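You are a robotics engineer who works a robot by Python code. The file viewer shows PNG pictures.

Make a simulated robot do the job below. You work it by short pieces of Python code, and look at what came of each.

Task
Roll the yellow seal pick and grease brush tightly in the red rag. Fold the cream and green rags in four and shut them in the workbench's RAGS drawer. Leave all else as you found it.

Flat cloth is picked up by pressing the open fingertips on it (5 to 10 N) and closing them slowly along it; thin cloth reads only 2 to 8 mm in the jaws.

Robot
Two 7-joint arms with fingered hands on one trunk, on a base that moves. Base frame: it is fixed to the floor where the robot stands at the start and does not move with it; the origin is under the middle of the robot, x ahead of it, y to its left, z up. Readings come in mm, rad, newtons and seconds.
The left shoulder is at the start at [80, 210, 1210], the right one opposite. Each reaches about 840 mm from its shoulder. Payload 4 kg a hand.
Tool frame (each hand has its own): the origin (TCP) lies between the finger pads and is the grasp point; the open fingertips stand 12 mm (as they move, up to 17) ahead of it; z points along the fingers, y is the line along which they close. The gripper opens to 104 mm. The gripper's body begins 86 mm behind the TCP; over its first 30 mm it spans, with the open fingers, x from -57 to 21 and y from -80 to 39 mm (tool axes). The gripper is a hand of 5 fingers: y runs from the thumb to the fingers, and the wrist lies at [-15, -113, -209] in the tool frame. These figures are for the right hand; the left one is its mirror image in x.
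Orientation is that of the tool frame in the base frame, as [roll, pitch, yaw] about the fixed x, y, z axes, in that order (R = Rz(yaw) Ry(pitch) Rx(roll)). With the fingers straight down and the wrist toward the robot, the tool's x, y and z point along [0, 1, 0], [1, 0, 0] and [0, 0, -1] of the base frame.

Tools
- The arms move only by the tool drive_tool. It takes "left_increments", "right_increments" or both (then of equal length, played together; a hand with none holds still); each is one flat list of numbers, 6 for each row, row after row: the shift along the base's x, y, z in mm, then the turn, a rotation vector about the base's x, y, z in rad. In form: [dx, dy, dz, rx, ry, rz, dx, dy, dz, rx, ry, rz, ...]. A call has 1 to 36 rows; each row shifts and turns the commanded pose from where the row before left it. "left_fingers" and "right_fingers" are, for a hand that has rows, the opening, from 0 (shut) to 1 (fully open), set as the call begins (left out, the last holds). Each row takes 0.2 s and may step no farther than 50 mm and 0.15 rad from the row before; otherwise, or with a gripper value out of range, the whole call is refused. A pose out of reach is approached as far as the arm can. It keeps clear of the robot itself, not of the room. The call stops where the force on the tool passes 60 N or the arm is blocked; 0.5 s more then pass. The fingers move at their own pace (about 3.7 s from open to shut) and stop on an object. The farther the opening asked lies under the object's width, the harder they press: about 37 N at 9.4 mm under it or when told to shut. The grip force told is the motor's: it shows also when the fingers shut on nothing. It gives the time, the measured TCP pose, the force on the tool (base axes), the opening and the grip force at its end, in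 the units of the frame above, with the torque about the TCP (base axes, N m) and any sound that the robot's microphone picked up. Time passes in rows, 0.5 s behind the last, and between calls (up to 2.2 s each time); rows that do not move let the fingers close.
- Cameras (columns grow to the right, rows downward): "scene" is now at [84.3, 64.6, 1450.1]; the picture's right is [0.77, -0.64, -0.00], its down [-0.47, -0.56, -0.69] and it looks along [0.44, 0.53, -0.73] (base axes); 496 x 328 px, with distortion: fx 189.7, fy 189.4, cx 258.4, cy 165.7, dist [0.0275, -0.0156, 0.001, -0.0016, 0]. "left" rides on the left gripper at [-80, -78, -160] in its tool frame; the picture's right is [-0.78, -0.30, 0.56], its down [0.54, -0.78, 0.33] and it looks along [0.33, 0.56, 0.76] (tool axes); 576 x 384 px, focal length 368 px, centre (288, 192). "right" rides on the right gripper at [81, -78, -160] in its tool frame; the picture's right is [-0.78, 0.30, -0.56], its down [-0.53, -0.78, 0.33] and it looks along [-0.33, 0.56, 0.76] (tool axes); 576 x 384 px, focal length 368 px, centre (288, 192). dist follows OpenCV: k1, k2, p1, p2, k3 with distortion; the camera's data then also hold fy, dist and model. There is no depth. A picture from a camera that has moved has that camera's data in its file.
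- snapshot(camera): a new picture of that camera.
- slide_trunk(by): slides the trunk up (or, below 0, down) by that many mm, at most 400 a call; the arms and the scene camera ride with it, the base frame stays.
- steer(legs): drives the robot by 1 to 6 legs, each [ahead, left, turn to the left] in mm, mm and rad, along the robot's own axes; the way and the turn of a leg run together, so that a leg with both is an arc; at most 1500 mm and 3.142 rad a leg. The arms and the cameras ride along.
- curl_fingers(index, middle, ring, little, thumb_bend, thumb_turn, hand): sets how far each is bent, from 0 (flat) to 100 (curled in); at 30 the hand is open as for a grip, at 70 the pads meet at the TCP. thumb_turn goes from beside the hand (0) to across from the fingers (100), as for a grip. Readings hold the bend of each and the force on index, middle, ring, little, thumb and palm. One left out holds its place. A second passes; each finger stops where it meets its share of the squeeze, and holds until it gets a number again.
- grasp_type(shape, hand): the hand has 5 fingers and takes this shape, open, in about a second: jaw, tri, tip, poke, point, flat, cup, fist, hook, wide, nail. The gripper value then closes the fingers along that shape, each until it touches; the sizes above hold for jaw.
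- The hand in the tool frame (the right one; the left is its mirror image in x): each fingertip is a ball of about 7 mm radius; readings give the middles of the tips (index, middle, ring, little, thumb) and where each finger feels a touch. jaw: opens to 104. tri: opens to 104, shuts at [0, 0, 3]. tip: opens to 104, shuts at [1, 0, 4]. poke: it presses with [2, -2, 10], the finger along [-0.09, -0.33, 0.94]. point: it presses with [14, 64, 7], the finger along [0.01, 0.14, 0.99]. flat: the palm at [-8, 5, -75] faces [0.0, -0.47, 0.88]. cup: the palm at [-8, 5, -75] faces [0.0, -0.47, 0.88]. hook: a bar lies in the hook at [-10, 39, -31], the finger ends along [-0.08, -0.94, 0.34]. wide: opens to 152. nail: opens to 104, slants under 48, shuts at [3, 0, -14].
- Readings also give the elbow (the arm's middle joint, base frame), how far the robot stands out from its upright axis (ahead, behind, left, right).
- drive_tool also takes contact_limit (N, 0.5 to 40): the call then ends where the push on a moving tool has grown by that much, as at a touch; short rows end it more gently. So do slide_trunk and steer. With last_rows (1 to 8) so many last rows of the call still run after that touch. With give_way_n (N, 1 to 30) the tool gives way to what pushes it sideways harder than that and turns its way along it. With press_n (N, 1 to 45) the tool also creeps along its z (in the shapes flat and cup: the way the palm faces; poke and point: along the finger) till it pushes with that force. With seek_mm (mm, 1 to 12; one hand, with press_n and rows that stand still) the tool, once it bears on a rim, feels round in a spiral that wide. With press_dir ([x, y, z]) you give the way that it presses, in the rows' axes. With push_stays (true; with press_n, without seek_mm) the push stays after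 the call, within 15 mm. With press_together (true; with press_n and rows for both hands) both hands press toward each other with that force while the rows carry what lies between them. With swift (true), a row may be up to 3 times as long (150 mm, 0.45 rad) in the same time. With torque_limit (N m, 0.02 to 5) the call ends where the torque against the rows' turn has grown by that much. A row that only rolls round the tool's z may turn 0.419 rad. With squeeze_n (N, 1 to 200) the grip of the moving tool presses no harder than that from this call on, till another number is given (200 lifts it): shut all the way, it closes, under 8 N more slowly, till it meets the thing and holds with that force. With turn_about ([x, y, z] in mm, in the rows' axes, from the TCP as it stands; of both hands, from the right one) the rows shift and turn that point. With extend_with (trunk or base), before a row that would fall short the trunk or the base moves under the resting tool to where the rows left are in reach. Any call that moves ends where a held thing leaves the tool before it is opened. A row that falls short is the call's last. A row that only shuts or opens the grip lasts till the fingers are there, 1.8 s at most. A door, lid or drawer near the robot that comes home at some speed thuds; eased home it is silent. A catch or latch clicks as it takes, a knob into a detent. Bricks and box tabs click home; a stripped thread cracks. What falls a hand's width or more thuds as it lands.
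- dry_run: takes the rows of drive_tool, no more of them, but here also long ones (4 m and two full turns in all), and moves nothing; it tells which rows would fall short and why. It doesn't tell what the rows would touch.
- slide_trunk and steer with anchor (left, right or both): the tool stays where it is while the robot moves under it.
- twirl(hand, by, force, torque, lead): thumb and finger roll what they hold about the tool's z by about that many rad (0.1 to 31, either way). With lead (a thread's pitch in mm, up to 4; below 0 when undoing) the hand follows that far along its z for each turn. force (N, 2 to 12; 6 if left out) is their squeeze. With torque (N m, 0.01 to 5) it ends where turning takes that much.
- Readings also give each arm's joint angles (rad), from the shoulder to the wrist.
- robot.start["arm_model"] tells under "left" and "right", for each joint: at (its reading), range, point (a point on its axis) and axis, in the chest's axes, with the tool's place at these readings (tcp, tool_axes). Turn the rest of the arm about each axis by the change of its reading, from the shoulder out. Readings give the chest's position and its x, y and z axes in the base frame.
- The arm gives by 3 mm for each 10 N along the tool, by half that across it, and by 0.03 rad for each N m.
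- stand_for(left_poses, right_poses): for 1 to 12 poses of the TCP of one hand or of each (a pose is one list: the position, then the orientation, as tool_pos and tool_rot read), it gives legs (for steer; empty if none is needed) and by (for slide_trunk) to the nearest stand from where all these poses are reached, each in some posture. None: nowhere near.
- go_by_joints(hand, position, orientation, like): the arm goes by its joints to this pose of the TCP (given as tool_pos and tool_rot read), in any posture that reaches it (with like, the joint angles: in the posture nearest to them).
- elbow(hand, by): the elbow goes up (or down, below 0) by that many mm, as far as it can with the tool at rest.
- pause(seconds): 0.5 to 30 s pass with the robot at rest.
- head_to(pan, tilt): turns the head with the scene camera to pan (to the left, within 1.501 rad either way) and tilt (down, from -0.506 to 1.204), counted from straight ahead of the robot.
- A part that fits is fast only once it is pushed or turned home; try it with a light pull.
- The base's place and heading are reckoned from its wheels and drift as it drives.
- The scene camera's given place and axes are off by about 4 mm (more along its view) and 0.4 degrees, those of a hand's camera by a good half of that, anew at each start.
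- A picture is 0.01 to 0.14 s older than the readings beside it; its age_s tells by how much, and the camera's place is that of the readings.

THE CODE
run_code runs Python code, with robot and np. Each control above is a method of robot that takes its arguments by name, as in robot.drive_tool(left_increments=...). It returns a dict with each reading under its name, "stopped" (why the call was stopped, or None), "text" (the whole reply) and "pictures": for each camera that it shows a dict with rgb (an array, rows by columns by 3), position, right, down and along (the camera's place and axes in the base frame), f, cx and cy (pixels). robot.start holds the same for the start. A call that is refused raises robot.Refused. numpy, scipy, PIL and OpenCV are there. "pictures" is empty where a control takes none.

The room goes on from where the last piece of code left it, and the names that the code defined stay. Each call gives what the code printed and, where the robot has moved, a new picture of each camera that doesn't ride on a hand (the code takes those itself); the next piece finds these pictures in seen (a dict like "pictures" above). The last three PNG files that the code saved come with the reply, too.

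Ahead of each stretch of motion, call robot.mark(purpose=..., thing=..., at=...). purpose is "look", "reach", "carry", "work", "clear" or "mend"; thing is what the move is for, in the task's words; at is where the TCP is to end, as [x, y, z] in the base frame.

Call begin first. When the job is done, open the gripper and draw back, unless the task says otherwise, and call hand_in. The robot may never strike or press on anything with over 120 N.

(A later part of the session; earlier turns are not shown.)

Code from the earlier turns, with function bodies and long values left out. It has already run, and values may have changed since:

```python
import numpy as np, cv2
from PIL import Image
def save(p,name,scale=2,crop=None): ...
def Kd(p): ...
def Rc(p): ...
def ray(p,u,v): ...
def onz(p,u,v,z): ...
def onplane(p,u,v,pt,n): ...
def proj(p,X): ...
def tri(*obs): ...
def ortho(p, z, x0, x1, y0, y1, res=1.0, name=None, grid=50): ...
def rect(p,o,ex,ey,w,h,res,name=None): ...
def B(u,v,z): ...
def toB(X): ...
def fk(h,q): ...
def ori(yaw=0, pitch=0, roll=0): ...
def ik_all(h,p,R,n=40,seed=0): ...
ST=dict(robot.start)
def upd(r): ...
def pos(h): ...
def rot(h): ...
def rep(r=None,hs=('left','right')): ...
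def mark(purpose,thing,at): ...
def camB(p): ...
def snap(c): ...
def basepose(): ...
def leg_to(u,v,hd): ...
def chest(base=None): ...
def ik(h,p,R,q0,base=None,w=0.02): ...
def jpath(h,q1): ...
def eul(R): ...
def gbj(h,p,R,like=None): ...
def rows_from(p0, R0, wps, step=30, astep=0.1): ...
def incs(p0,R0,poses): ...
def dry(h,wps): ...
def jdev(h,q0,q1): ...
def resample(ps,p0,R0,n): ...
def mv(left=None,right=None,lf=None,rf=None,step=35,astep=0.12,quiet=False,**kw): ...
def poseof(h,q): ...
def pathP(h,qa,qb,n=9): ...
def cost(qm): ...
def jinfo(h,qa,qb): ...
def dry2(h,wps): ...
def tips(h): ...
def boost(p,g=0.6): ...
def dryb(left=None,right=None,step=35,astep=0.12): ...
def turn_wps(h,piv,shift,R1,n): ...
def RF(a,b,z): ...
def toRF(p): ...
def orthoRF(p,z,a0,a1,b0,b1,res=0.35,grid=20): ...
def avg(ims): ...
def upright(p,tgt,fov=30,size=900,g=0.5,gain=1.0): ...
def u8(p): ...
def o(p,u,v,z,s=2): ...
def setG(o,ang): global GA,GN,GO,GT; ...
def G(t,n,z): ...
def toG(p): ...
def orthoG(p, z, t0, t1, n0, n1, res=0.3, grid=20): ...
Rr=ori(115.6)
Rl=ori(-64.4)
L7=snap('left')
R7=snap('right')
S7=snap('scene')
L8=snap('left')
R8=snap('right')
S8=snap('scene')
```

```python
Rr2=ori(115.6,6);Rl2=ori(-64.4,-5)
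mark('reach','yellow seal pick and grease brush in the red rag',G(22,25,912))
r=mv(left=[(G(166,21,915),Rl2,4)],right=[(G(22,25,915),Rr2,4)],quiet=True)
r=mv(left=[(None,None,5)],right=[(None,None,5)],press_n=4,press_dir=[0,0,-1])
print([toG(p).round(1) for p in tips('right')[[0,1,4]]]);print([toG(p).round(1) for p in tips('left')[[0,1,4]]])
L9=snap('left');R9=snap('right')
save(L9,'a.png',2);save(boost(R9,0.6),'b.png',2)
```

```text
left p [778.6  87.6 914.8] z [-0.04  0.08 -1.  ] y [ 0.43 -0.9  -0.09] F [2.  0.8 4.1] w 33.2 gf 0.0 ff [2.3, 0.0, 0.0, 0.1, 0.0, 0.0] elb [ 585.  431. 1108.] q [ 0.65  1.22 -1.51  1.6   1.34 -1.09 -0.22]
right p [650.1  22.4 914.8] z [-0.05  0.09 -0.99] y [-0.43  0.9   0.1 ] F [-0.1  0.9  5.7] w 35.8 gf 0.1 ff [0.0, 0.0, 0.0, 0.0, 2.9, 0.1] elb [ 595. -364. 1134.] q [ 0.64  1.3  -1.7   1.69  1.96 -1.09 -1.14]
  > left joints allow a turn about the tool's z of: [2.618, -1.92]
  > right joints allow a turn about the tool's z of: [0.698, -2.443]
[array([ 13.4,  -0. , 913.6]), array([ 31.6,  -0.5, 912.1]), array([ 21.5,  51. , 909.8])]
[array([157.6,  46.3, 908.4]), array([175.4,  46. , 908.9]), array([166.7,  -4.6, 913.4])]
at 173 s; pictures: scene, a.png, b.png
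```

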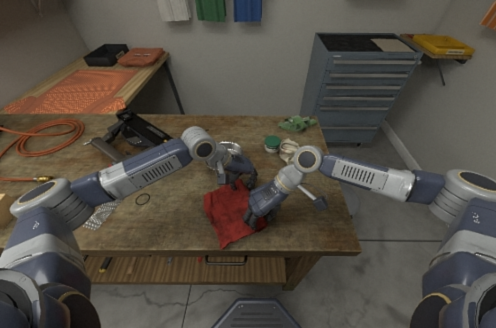

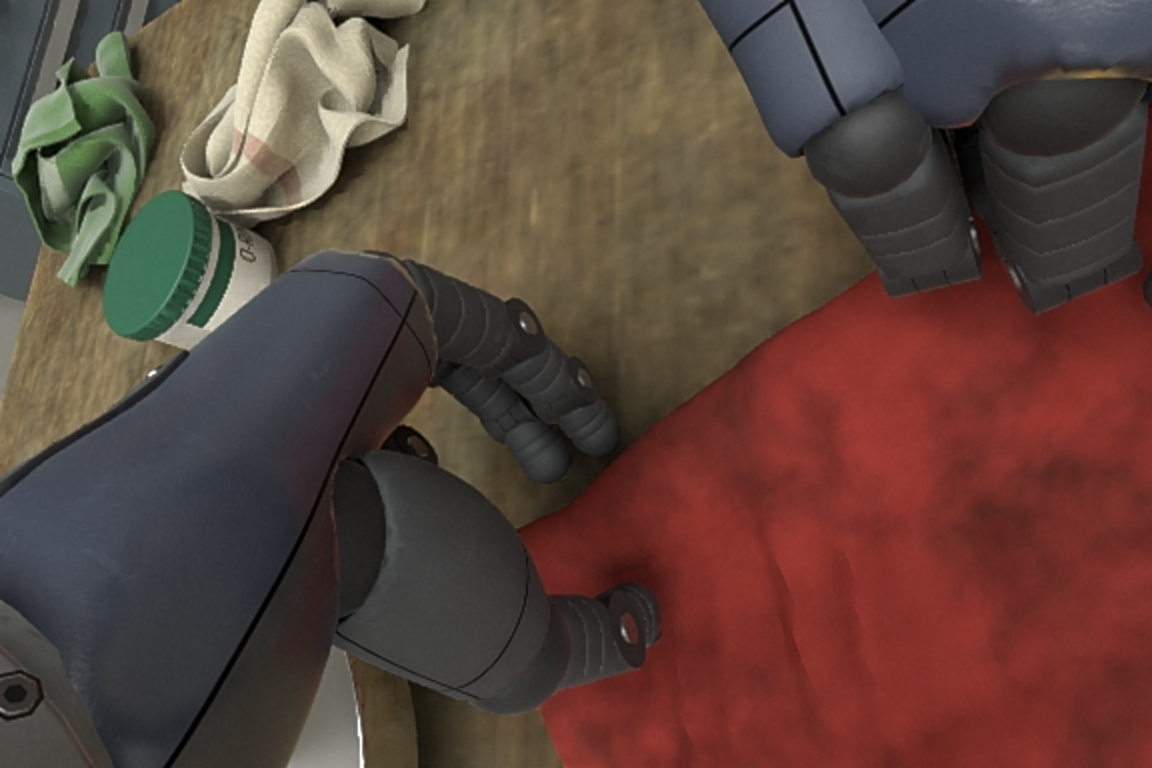

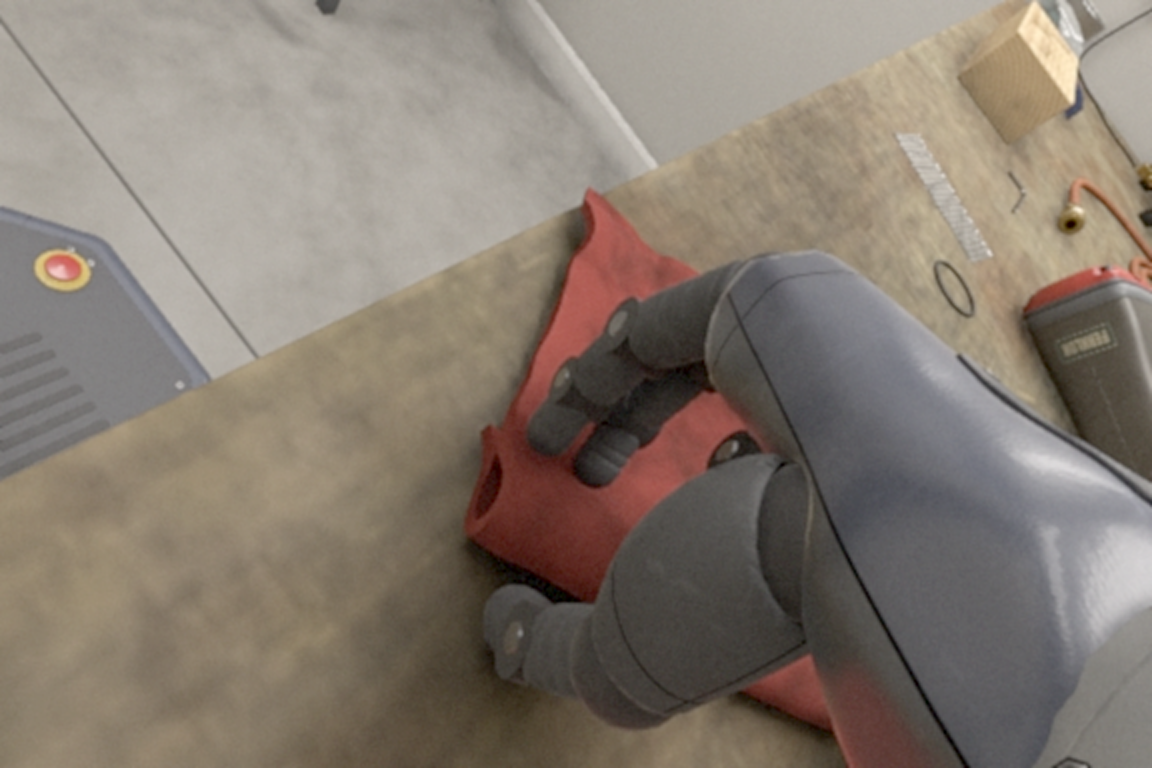

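```python
mark('work','yellow seal pick and grease brush in the red rag',G(22,31,914))
pl=toG(pos('left'));pr=toG(pos('right'))
r=mv(left=[(G(pl[0],pl[1]+5,pl[2]-0.5),None,4),(None,None,4)],right=[(G(pr[0],pr[1]+6,pr[2]-0.5),None,3),(None,None,5)],press_n=4,press_dir=[0,0,-1],lf=0,rf=0,squeeze_n=10)
print([toG(p).round(1) for p in tips('right')[[0,1,4]]]);print([toG(p).round(1) for p in tips('left')[[0,1,4]]])
print(ST.get('left_touch'),ST.get('right_touch'))
L9=snap('left');R9=snap('right')
save(L9,'a.png',2);save(boost(R9,0.6),'b.png',2); save(boost(R9,0.55),'c.png',6,(190,170,350,330))
```

```text
left p [779.8  84.3 914.4] z [-0.04  0.08 -1.  ] y [ 0.43 -0.9  -0.09] F [0.6 4.2 1.4] w 4.4 gf 10.8 ff [0.0, 0.0, 0.0, 0.0, 0.0, 0.1] elb [ 588.  427. 1108.] q [ 0.63  1.22 -1.51  1.59  1.33 -1.09 -0.21]
right p [651.7  17.3 916.1] z [-0.05  0.09 -0.99] y [-0.43  0.9   0.11] F [-1.6 -0.4  5.8] w 14.6 gf 10.3 ff [0.1, 0.1, 0.0, 0.1, 0.0, 0.0] elb [ 591. -368. 1134.] q [ 0.66  1.3  -1.69  1.68  1.96 -1.1  -1.15]
  > left joints allow a turn about the tool's z of: [2.618, -1.92]
  > right joints allow a turn about the tool's z of: [0.698, -2.443]
[array([ 13.1,  18.2, 912.5]), array([ 29.6,  11.6, 914.8]), array([ 21.7,  46.6, 911.6])]
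[array([156.6,  30.8, 910.2]), array([174. ,  30.6, 909.8]), array([166.7,   8.5, 913.1])]
[[-9.6, 26.1, 11.8], None, None, None, None] [None, None, None, None, [4.3, -29.2, 12.1]]
at 176 s; pictures: scene, a.png, b.png, c.png
```

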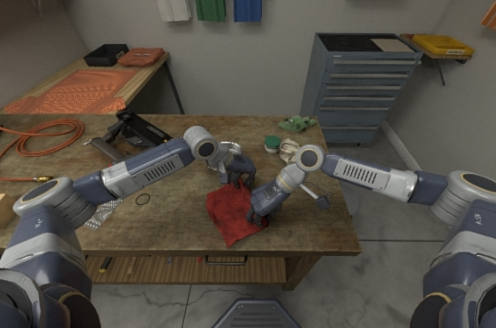

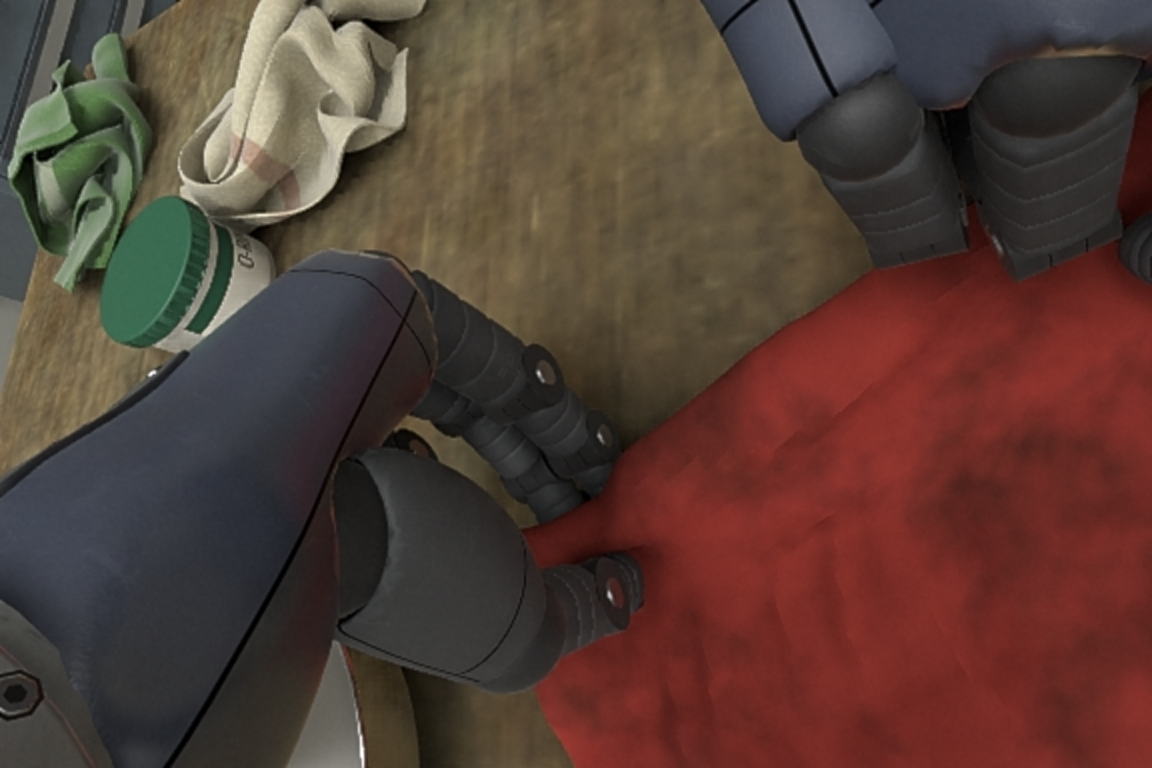

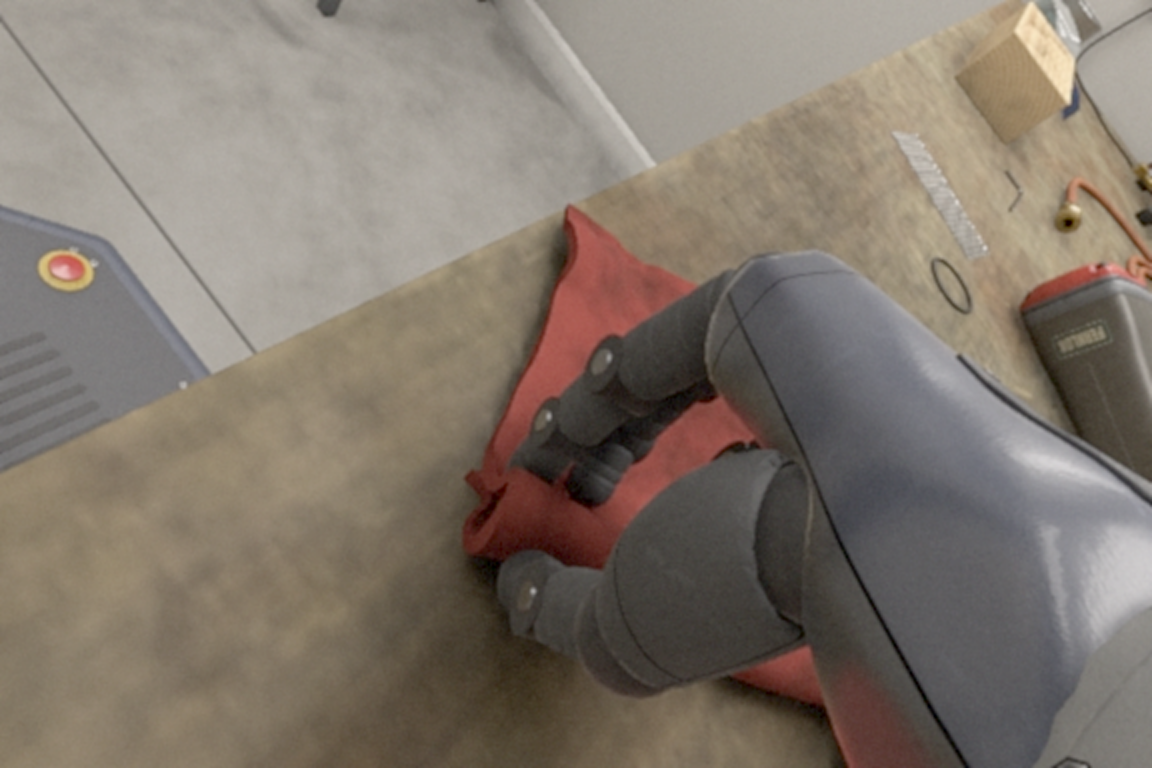

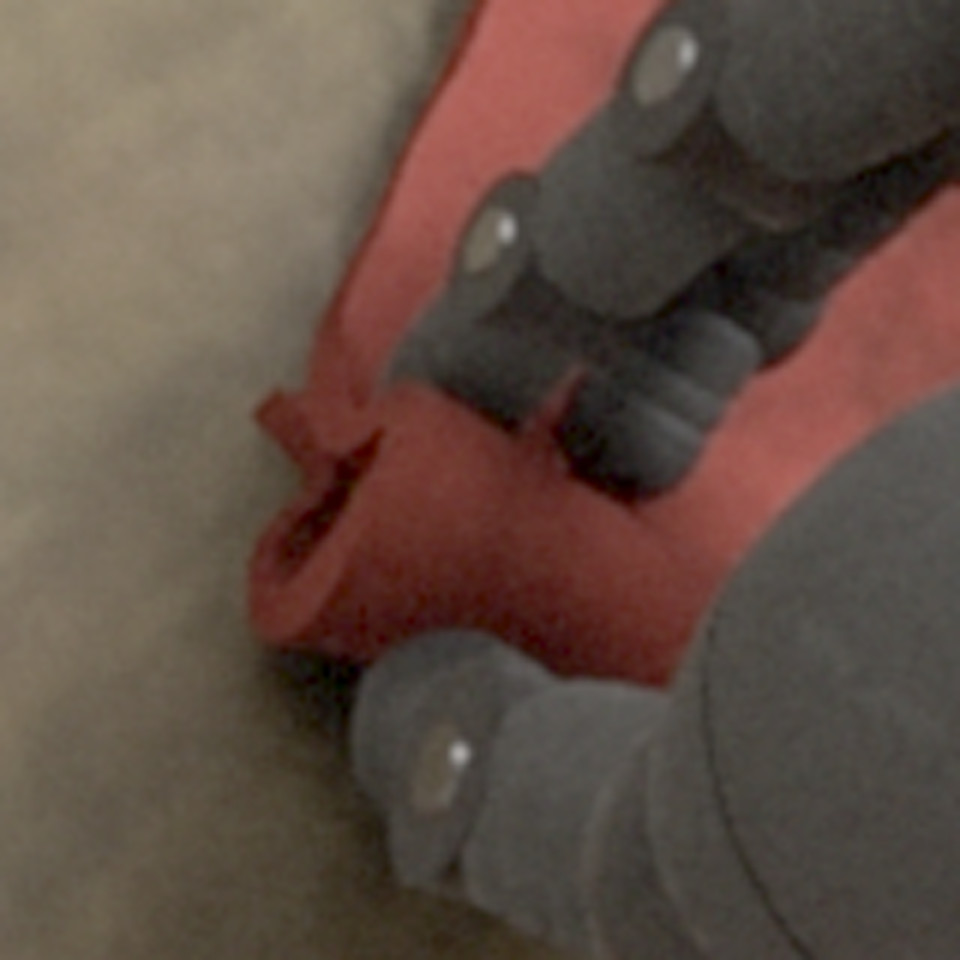

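```python
pl=toG(pos('left'));pr=toG(pos('right'));print(pl,pr)
mark('carry','yellow seal pick and grease brush in the red rag',G(pr[0],pr[1],945))
r=mv(left=[(G(pl[0],pl[1],944),None,5)],right=[(G(pr[0],pr[1],945),None,5)])
print([toG(p).round(1) for p in tips('right')[[0,1,4]]]);print([toG(p).round(1) for p in tips('left')[[0,1,4]]])
L10=snap('left');R10=snap('right')
save(L10,'a.png',2);save(boost(R10,0.6),'b.png',2); save(boost(R10,0.55),'c.png',6,(190,170,350,330))
```

```text
[166.036  25.452 914.4  ] [ 21.584  30.517 916.1  ]
left p [779.9  83.6 943. ] z [-0.04  0.08 -1.  ] y [ 0.43 -0.9  -0.09] F [ 2.1  2.2 -2.1] w 1.6 gf 9.9 ff [0.0, 0.0, 0.1, 0.1, 0.0, 0.1] elb [ 593.  429. 1120.] q [ 0.63  1.27 -1.46  1.62  1.37 -1.14 -0.19]
right p [652.8  17.  943.3] z [-0.05  0.09 -0.99] y [-0.43  0.9   0.1 ] F [ 0.8 -1.  -0.2] w 13.6 gf 9.9 ff [0.0, 0.0, 0.1, 0.0, 0.1, 0.0] elb [ 594. -369. 1145.] q [ 0.66  1.34 -1.63  1.71  1.99 -1.14 -1.1 ]
  > left joints allow a turn about the tool's z of: [2.618, -1.92]
  > right joints allow a turn about the tool's z of: [0.698, -2.443]
[array([ 12.7,  18.4, 939.7]), array([ 31.7,  15. , 942.1]), array([ 22.2,  45. , 939.1])]
[array([155. ,  32.3, 937.5]), array([173.5,  30.5, 937.1]), array([167.4,  10.6, 941.2])]
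at 177 s; pictures: scene, a.png, b.png, c.png
```

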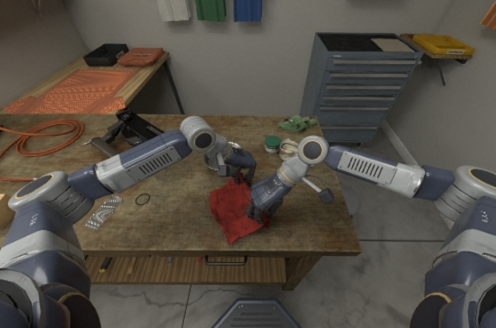

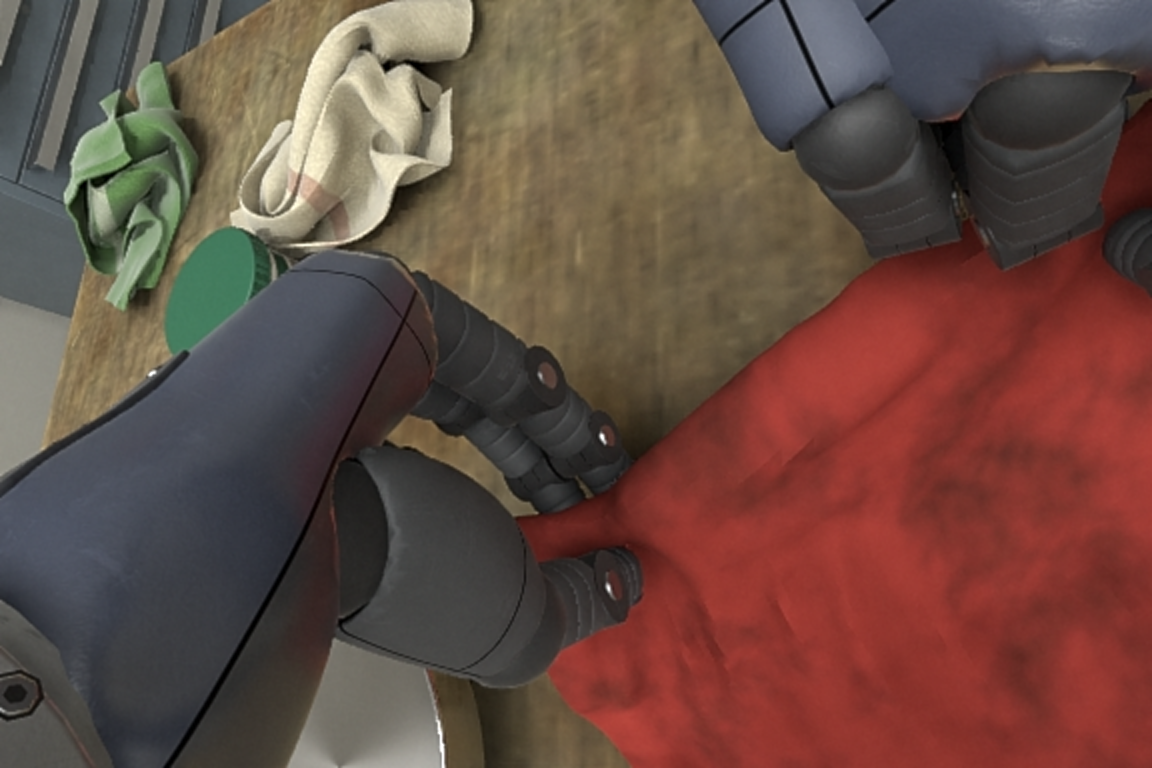

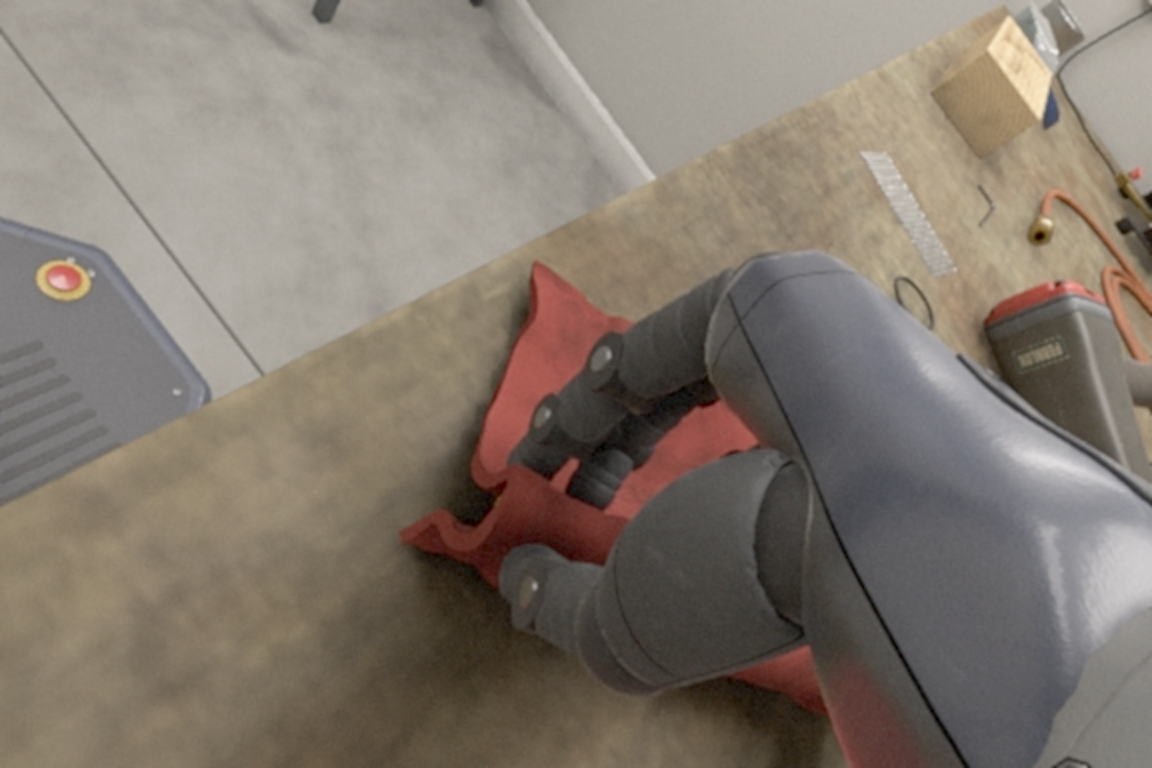

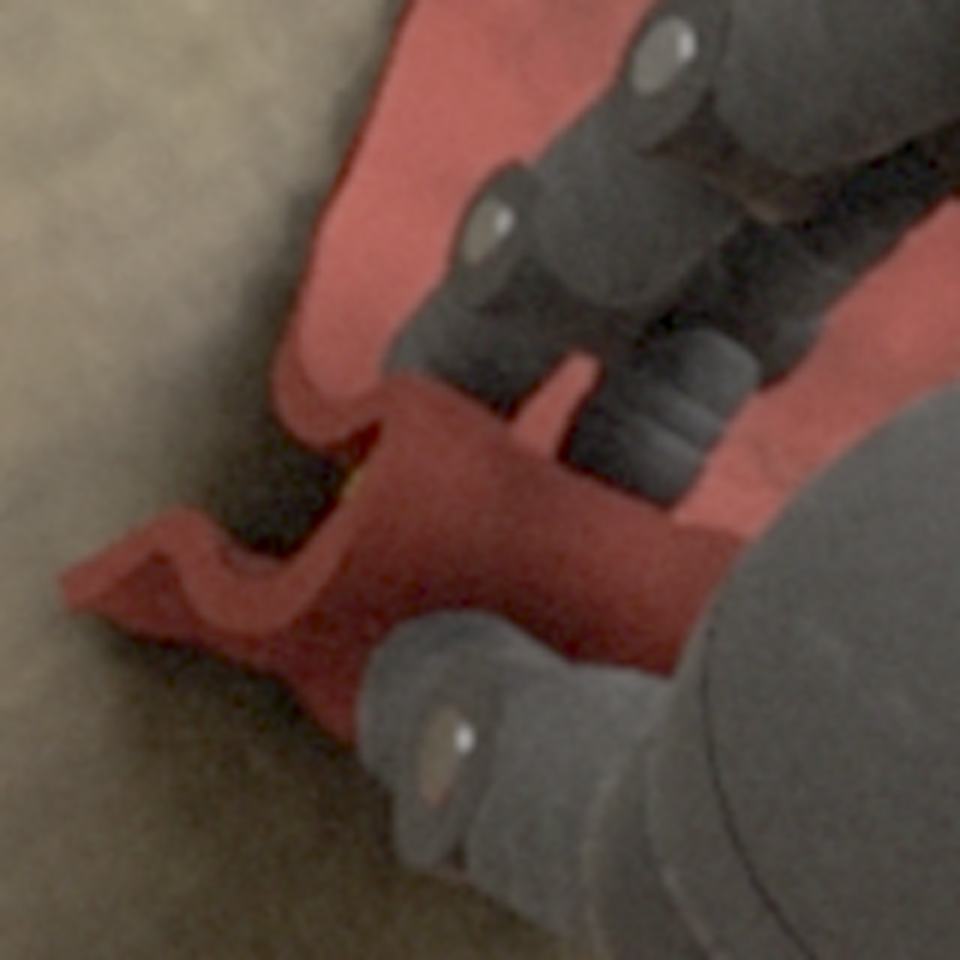

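```python
print(ST['left_bend'],ST['right_bend'])
pl=toG(pos('left'));pr=toG(pos('right'))
wl=[(G(pl[0],pl[1]+1,952),ori(-64.4,-30),5)];wr=[(G(pr[0],pr[1]+1,952),ori(115.6,30),5)]
dryb(left=wl,right=wr)
mark('work','red rag',wr[0][0])
r=mv(left=wl,right=wr)
print([toG(p).round(1) for p in tips('right')[[0,1,4]]]);print([toG(p).round(1) for p in tips('left')[[0,1,4]]])
print(ST['left_bend'],ST['right_bend'])
L10=snap('left');R10=snap('right')
save(L10,'a.png',2);save(boost(R10,0.6),'b.png',2); save(boost(R10,0.5),'c.png',5,(170,200,470,384))
```

```text
[69.0, 70.0, 100.0, 100.0, 65.0, 100.0] [63.0, 64.0, 100.0, 100.0, 64.0, 100.0]
5 ['every row is in reach']
left p [779.8  83.4 951. ] z [-0.21  0.45 -0.87] y [ 0.37 -0.78 -0.5 ] F [2.6 0.2 0.8] w 0.8 gf 10.2 ff [0.0, 0.1, 0.1, 0.0, 0.0, 0.0] elb [ 653.  351. 1178.] q [ 0.3   1.46 -1.51  1.33  1.45 -1.48 -0.1 ]
right p [653.4  16.1 952.2] z [-0.22  0.45 -0.87] y [-0.37  0.78  0.5 ] F [-0.3  0.5  0.7] w 13.6 gf 10.0 ff [0.1, 0.0, 0.1, 0.1, 0.0, 0.0] elb [ 545. -380. 1072.] q [ 0.8   1.09 -1.57  1.55  2.24 -1.28 -1.46]
  > left joints allow a turn about the tool's z of: [1.222, -1.92]
  > right joints allow a turn about the tool's z of: [1.047, -2.094]
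[array([ 12.8,  19.2, 954.2]), array([ 31.8,  17. , 957.8]), array([ 23.2,  43. , 943.1])]
[array([156.4,  29.9, 943. ]), array([173.4,  26.9, 945. ]), array([167.3,  11.4, 955.9])]
[68.0, 71.0, 100.0, 100.0, 65.0, 100.0] [64.0, 64.0, 100.0, 100.0, 64.0, 100.0]
at 180 s; pictures: scene, a.png, b.png, c.png
```

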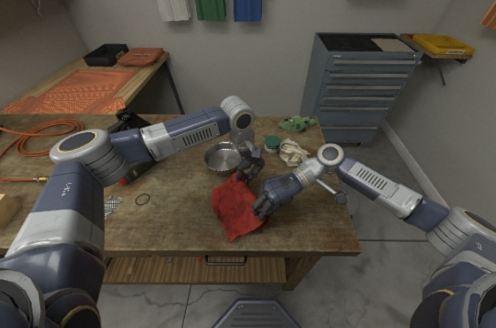

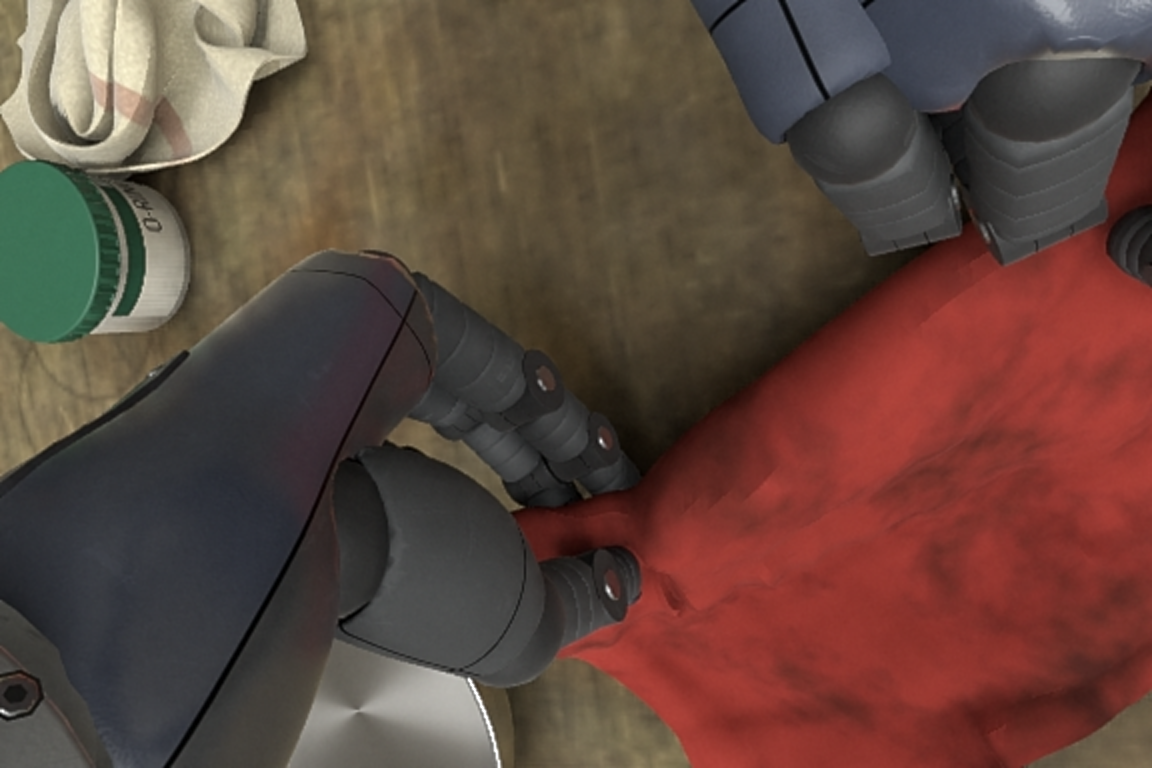

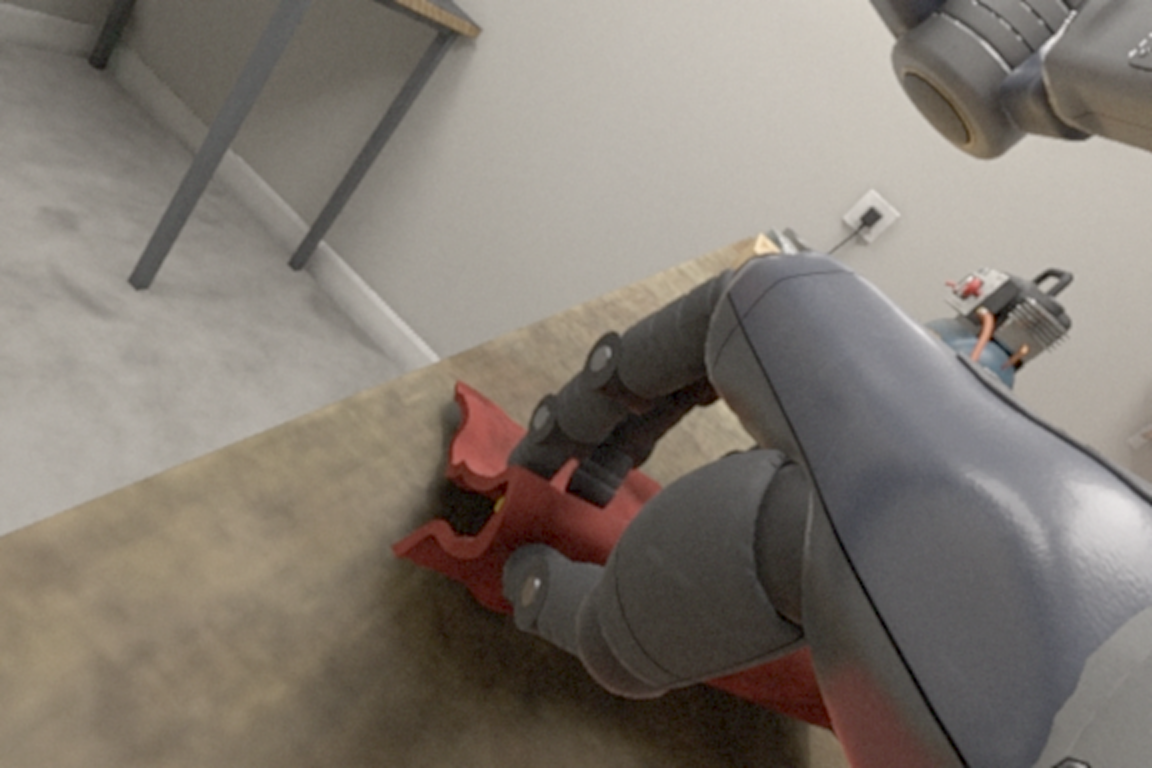

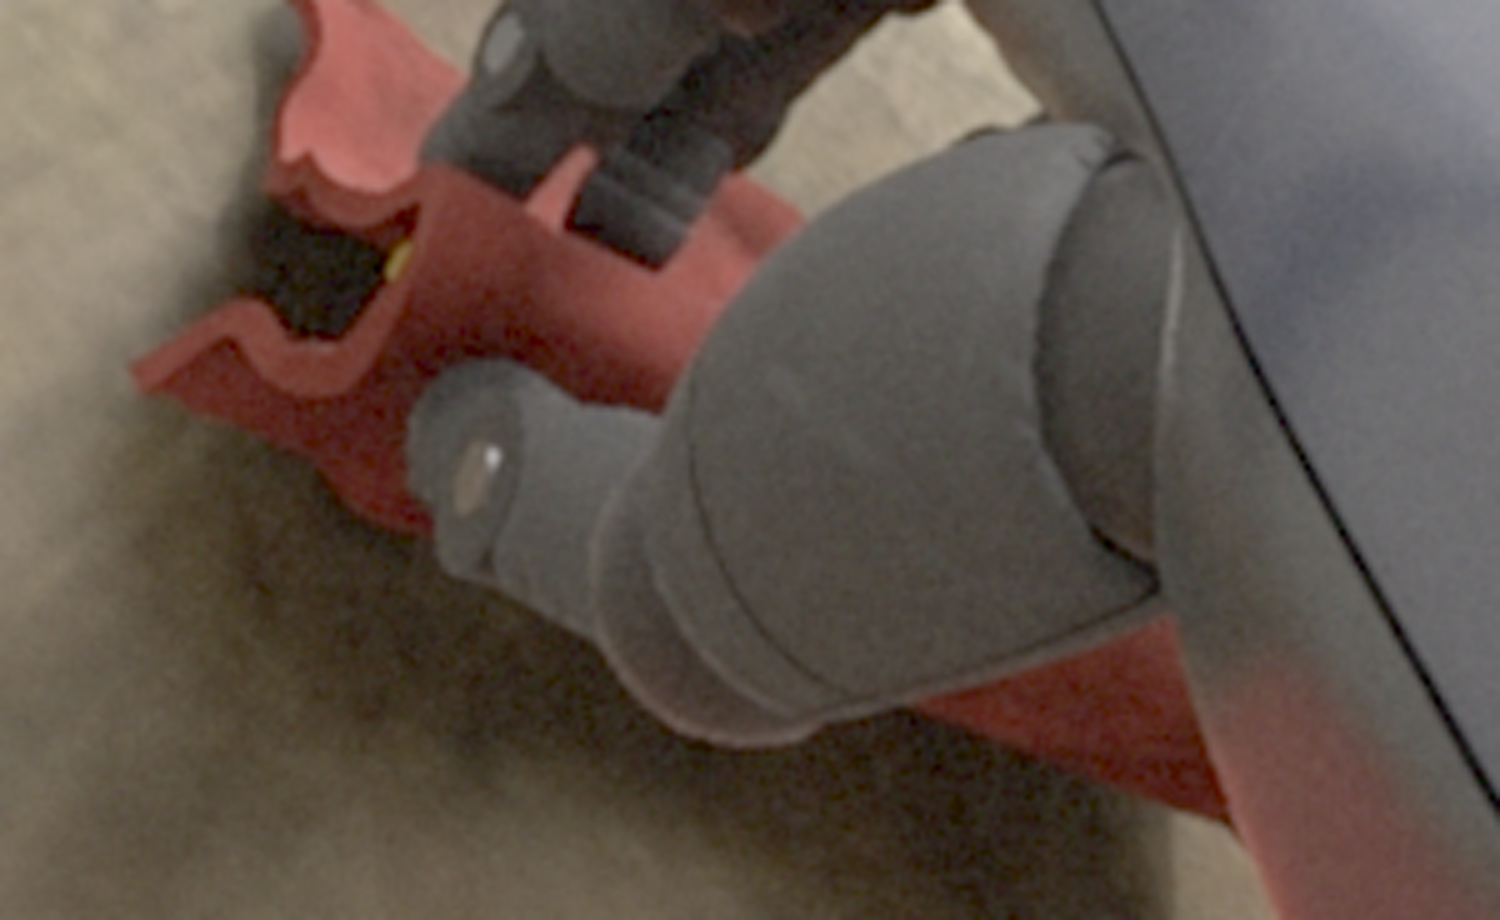

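```python
Rs=[snap('right') for _ in range(4)]; Ra=avg(Rs)
im=np.asarray(Ra['rgb']).astype(np.float32)
im=(255*np.clip(im/110.,0,1)**0.6).astype(np.uint8)
s=3; big=cv2.resize(im,None,fx=s,fy=s,interpolation=cv2.INTER_CUBIC)
for n,c in ((10,(255,255,0)),(22,(0,255,0)),(35,(0,255,255))):
    P=proj(Ra,np.array([G(t,n,903) for t in np.arange(32,181,15)]))
    for x,y in P: cv2.circle(big,(int(x*s),int(y*s)),2,c,-1)
Image.fromarray(big[500:,500:]).save('a.png')
Ls=[snap('left') for _ in range(4)]; La=avg(Ls)
save(u8(La) if not isinstance(u8(La),dict) else u8(La),'b.png',6,(230,190,400,340))
Ss=[snap('scene') for _ in range(6)]; Sa=avg(Ss); save(boost(u8(Sa),0.7),'c.png',10,(195,150,305,250))
```

```text
at 180 s; pictures: a.png, b.png, c.png
```

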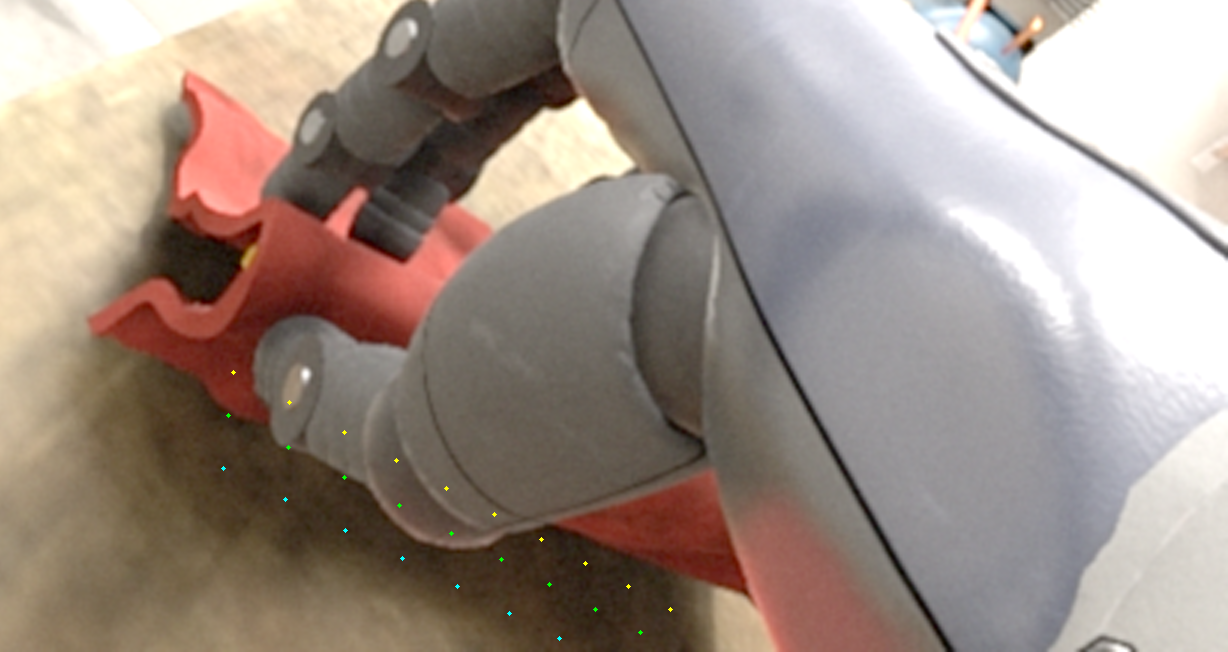

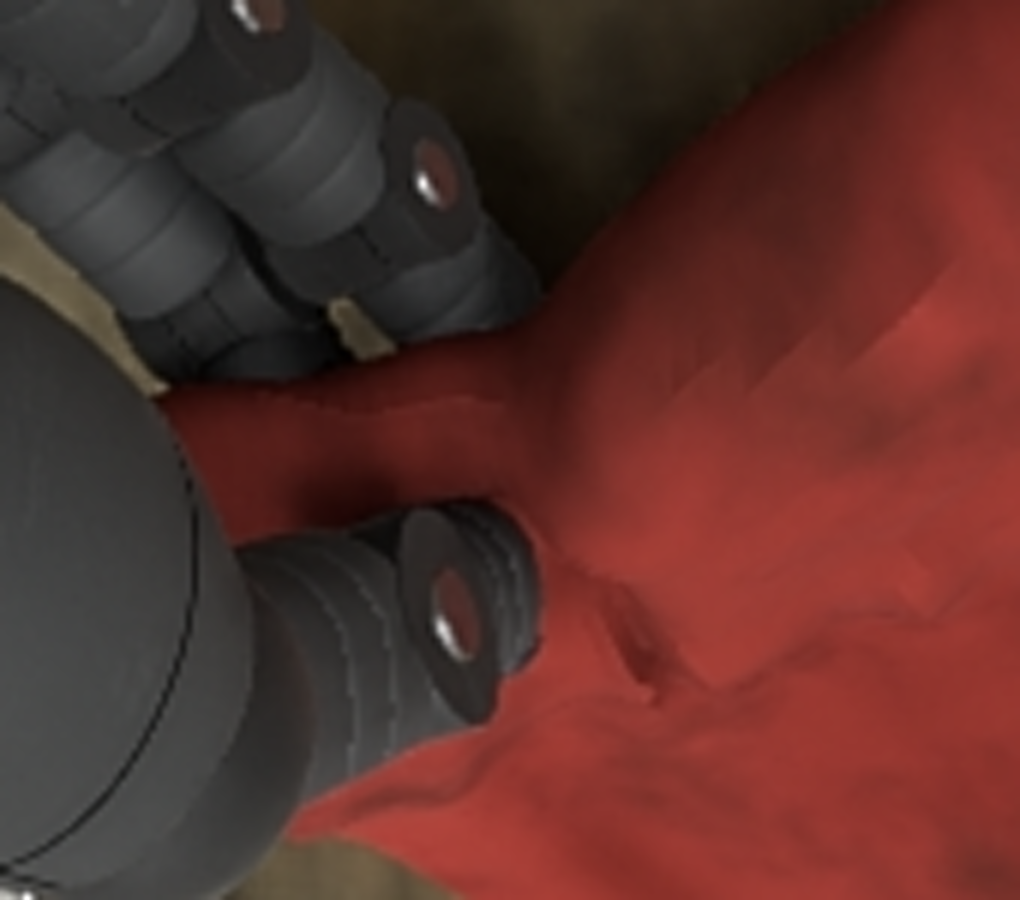

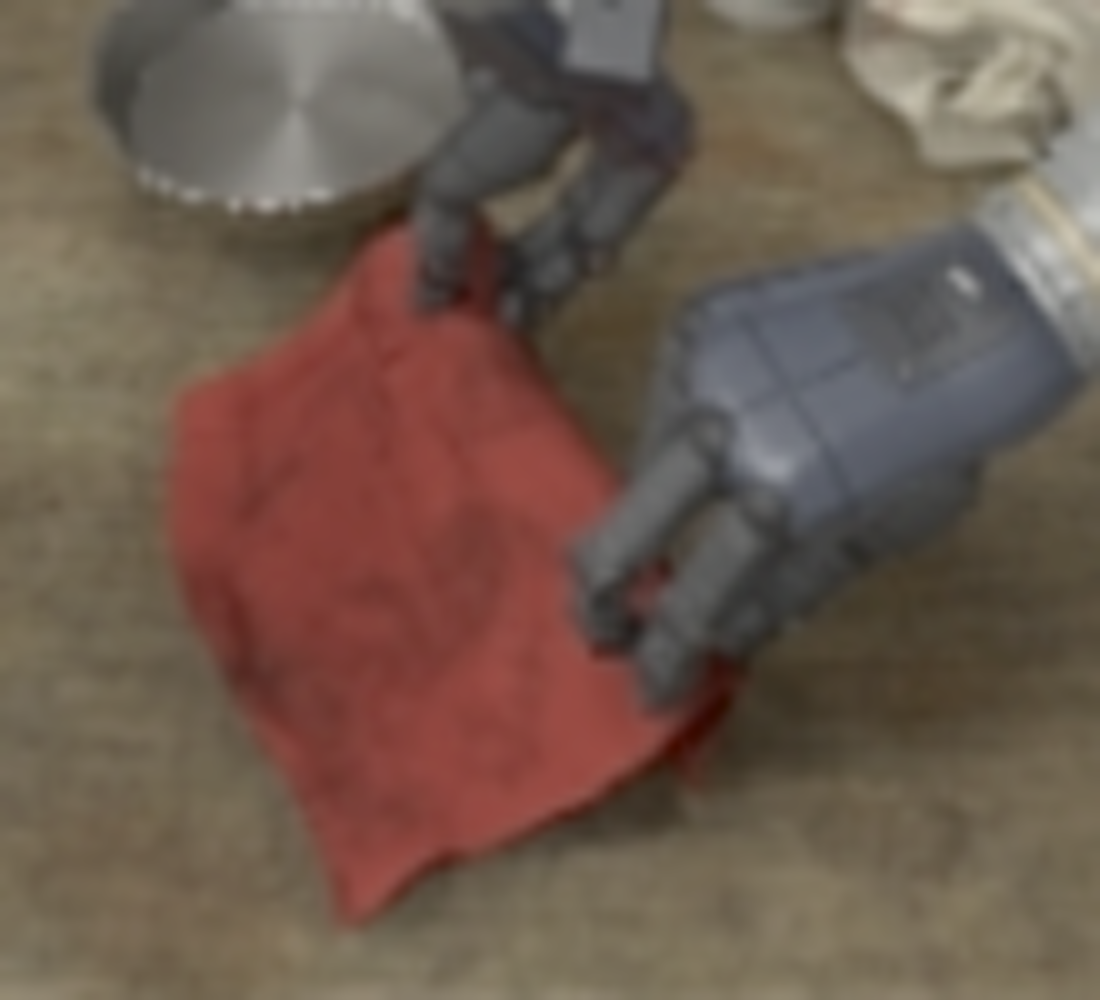

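```python
def ray(p,u,v):
    o=np.array(p['position']); q=onz(p,u,v,o[2]-100) ; d=q-o; return o,d/np.linalg.norm(d)
def oncyl(p,u,v,n0,z0,Rr_):
    o,d=ray(p,u,v); o=toG(o); d=np.array([d@GT,d@GN,d[2]]); out=[]
    s=np.arange(80,450,0.25); P=o+s[:,None]*d; rr=np.hypot(P[:,1]-n0,P[:,2]-z0)-Rr_
    for i in np.where(rr[:-1]*rr[1:]<0)[0]: out.append((P[i].round(1),round(float(np.degrees(np.arctan2(n0-P[i][1],z0-P[i][2]))))))
    return out
for nm,(x,y),Rr_ in (('corner',(95,328),36),('edge20',(225,405),36),('edge110',(565,527),32),('edge150',(745,592),32)):
    print(nm,oncyl(Ra,(x+500)/3,(y+500)/3,35,946,Rr_))
    o,d=ray(Ra,(x+500)/3,(y+500)/3); o=toG(o); d=np.array([d@GT,d@GN,d[2]])
    print('   ',[ (o+d*(n-o[1])/d[1]).round(0) for n in (10,25,40)])
def both(v,z,tilt,yaw=0,u=637,sp=148):
    a=np.radians(yaw); t=np.array([np.cos(a),np.sin(a),0]); nn=np.array([np.sin(a),-np.cos(a),0])
    p=np.array([u,v,z],float)
    return (p+sp*t-5*nn+np.array([0,0,-1.]),ori(yaw-90,-tilt)),(p,ori(yaw+90,tilt))
def W(seq):
    wl=[];wr=[]
    for s in seq:
        l,r_=both(*s[:-1]); wl.append((*l,s[-1])); wr.append((*r_,s[-1]))
    return dict(left=wl,right=wr)
for tilt in (35,45):
    dryb(**W([(-20,1000,tilt,13,4),(-70,1045,tilt,0,4),(-25,1005,tilt,0,3),(0,950,tilt,0,4),(-20,920,tilt,0,4),(20,920,tilt,0,3)]))
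```

```text
Traceback (most recent call last):
  File "code85", line 2, in ray
    o=np.array(p['position']); q=onz(p,u,v,o[2]-100) ; d=q-o; return o,d/np.linalg.norm(d)
                                 ~~~^^^^^^^^^^^^^^^^
  File "code2", line 13, in onz
    o,r=ray(p,u,v); return o+r*(z-o[2])/r[2]
        ~~~^^^^^^^
  File "code85", line 2, in ray
    o=np.array(p['position']); q=onz(p,u,v,o[2]-100) ; d=q-o; return o,d/np.linalg.norm(d)
                                 ~~~^^^^^^^^^^^^^^^^
  File "code2", line 13, in onz
    o,r=ray(p,u,v); return o+r*(z-o[2])/r[2]
        ~~~^^^^^^^
RecursionError: maximum recursion depth exceeded
at 180 s; pictures: none, as the robot has not moved
```

```python
print({k:(v if k!='rgb' else '') for k,v in Sa.items()})
def ray(p,u,v):
    fy=p.get('fy',p['f'])
    if p.get('dist') is not None and np.any(np.array(p['dist'])!=0):
        K=np.array([[p['f'],0,p['cx']],[0,fy,p['cy']],[0,0,1.]])
        x,y=cv2.undistortPoints(np.array([[[u,v]]],float),K,np.array(p['dist'],float))[0,0]
    else: x,y=(u-p['cx'])/p['f'],(v-p['cy'])/fy
    d=np.array(p['along'])+x*np.array(p['right'])+y*np.array(p['down'])
    return np.array(p['position'],float),d/np.linalg.norm(d)
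for p in (Sa,Ra,La):
    X=np.array([[700,60,905.]]); uv=proj(p,X)[0]; print(uv,onz(p,*uv,905))
```

```text
{'position': array([ 407.045,   34.129, 1449.   ]), 'right': array([ 0.003, -1.   , -0.   ]), 'down': array([-0.754, -0.002, -0.657]), 'along': array([ 0.657,  0.002, -0.754]), 'f': 189.7, 'cx': 258.4, 'cy': 165.7, 'fy': 189.4, 'dist': array([ 0.028, -0.016,  0.001, -0.002,  0.   ]), 'model': 'radial', 'age_s': 0.017, 'rgb': ''}
[250.526 208.588] [699.994  59.942 905.   ]
[308.437 326.148] [700.001  60.039 905.   ]
[447.577 188.536] [700.002  60.018 905.   ]
at 180 s; pictures: none, as the robot has not moved
```

```python
def oncyl(p,u,v,n0,z0,Rr_):
    o,d=ray(p,u,v); o=toG(o); d=np.array([d@GT,d@GN,d[2]]); out=[]
    s=np.arange(80,450,0.25); P=o+s[:,None]*d; rr=np.hypot(P[:,1]-n0,P[:,2]-z0)-Rr_
    for i in np.where(rr[:-1]*rr[1:]<0)[0]: out.append((P[i].round(1),round(float(np.degrees(np.arctan2(n0-P[i][1],z0-P[i][2]))))))
    return out
for nm,(x,y),Rr_ in (('corner',(95,328),36),('edge20',(225,405),36),('edge110',(565,527),32),('edge150',(745,592),32)):
    print(nm,oncyl(Ra,(x+500)/3,(y+500)/3,35,946,Rr_))
    o,d=ray(Ra,(x+500)/3,(y+500)/3); o=toG(o); d=np.array([d@GT,d@GN,d[2]])
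    print('   ',[ (o+d*(n-o[1])/d[1]).round(0) for n in (10,25,40)])
def both(v,z,tilt,yaw=0,u=637,sp=148):
    a=np.radians(yaw); t=np.array([np.cos(a),np.sin(a),0]); nn=np.array([np.sin(a),-np.cos(a),0])
    p=np.array([u,v,z],float)
    return (p+sp*t-5*nn+np.array([0,0,-1.]),ori(yaw-90,-tilt)),(p,ori(yaw+90,tilt))
def W(seq):
    wl=[];wr=[]
    for s in seq:
        l,r_=both(*s[:-1]); wl.append((*l,s[-1])); wr.append((*r_,s[-1]))
    return dict(left=wl,right=wr)
for tilt in (35,45):
    dryb(**W([(-20,1000,tilt,13,4),(-70,1045,tilt,0,4),(-25,1005,tilt,0,3),(0,950,tilt,0,4),(-20,920,tilt,0,4),(20,920,tilt,0,3)]))
```

```text
corner [(array([-19.1,  70.8, 951.4]), -99), (array([ -3.5,  26.7, 911.1]), 13)]
    [array([  2.,  10., 896.]), array([ -3.,  25., 910.]), array([ -8.,  40., 923.])]
edge20 [(array([  2.6,  70.9, 950.3]), -97), (array([ 26.3,  28. , 910.7]), 11)]
    [array([ 36.,  10., 894.]), array([ 28.,  25., 908.]), array([ 20.,  40., 922.])]
edge110 [(array([ 64.3,  65.4, 955.9]), -108), (array([112.9,  19.8, 917.9]), 28)]
    [array([123.,  10., 910.]), array([107.,  25., 922.]), array([ 91.,  40., 935.])]
edge150 [(array([103. ,  63.5, 960.8]), -117), (array([171.7,  13.8, 922.2]), 42)]
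    [array([177.,  10., 919.]), array([156.,  25., 931.]), array([135.,  40., 943.])]
22 ['every row is in reach']
22 ['every row is in reach']
at 180 s; pictures: scene
```

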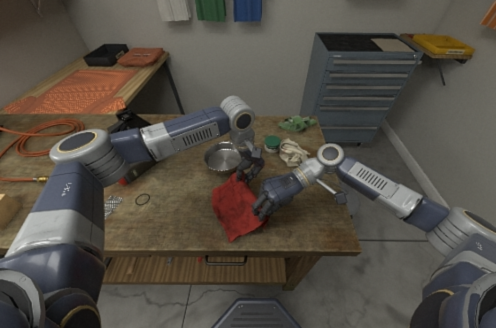

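```python
mark('work','red rag',(637,-8,958))
r=mv(**W([(-15,1000,36,13,5),(-75,1046,40,0,6)]))
S11=snap('scene');R11=snap('right');L11=snap('left')
save(boost(S11,0.7),'a.png',6,(190,120,360,260));save(boost(R11,0.6),'b.png',2);save(L11,'c.png',2)
```

```text
left p [ 785.8  -69.8 1045.8] z [-0.    0.65 -0.76] y [ 0.   -0.76 -0.65] F [ 0.5  1.7 -0.7] w 0.8 gf 10.1 ff [0.0, 0.1, 0.0, 0.0, 0.0, 0.0] elb [ 655.  145. 1240.] q [-0.4   1.67 -1.48  0.6   1.52 -1.75 -0.57]
right p [ 637.2  -75.1 1045.5] z [ 0.    0.64 -0.77] y [-0.    0.77  0.64] F [ 0.2  1.2 -0.9] w 13.2 gf 9.9 ff [0.0, 0.1, 0.1, 0.0, 0.1, 0.0] elb [ 392. -437. 1065.] q [ 1.42  1.06 -1.53  1.93  2.34 -1.19 -1.26]
  > left joints allow a turn about the tool's z of: [0.349, -1.92]
  > right joints allow a turn about the tool's z of: [1.047, -2.618]
at 182 s; pictures: scene, a.png, b.png, c.png
```

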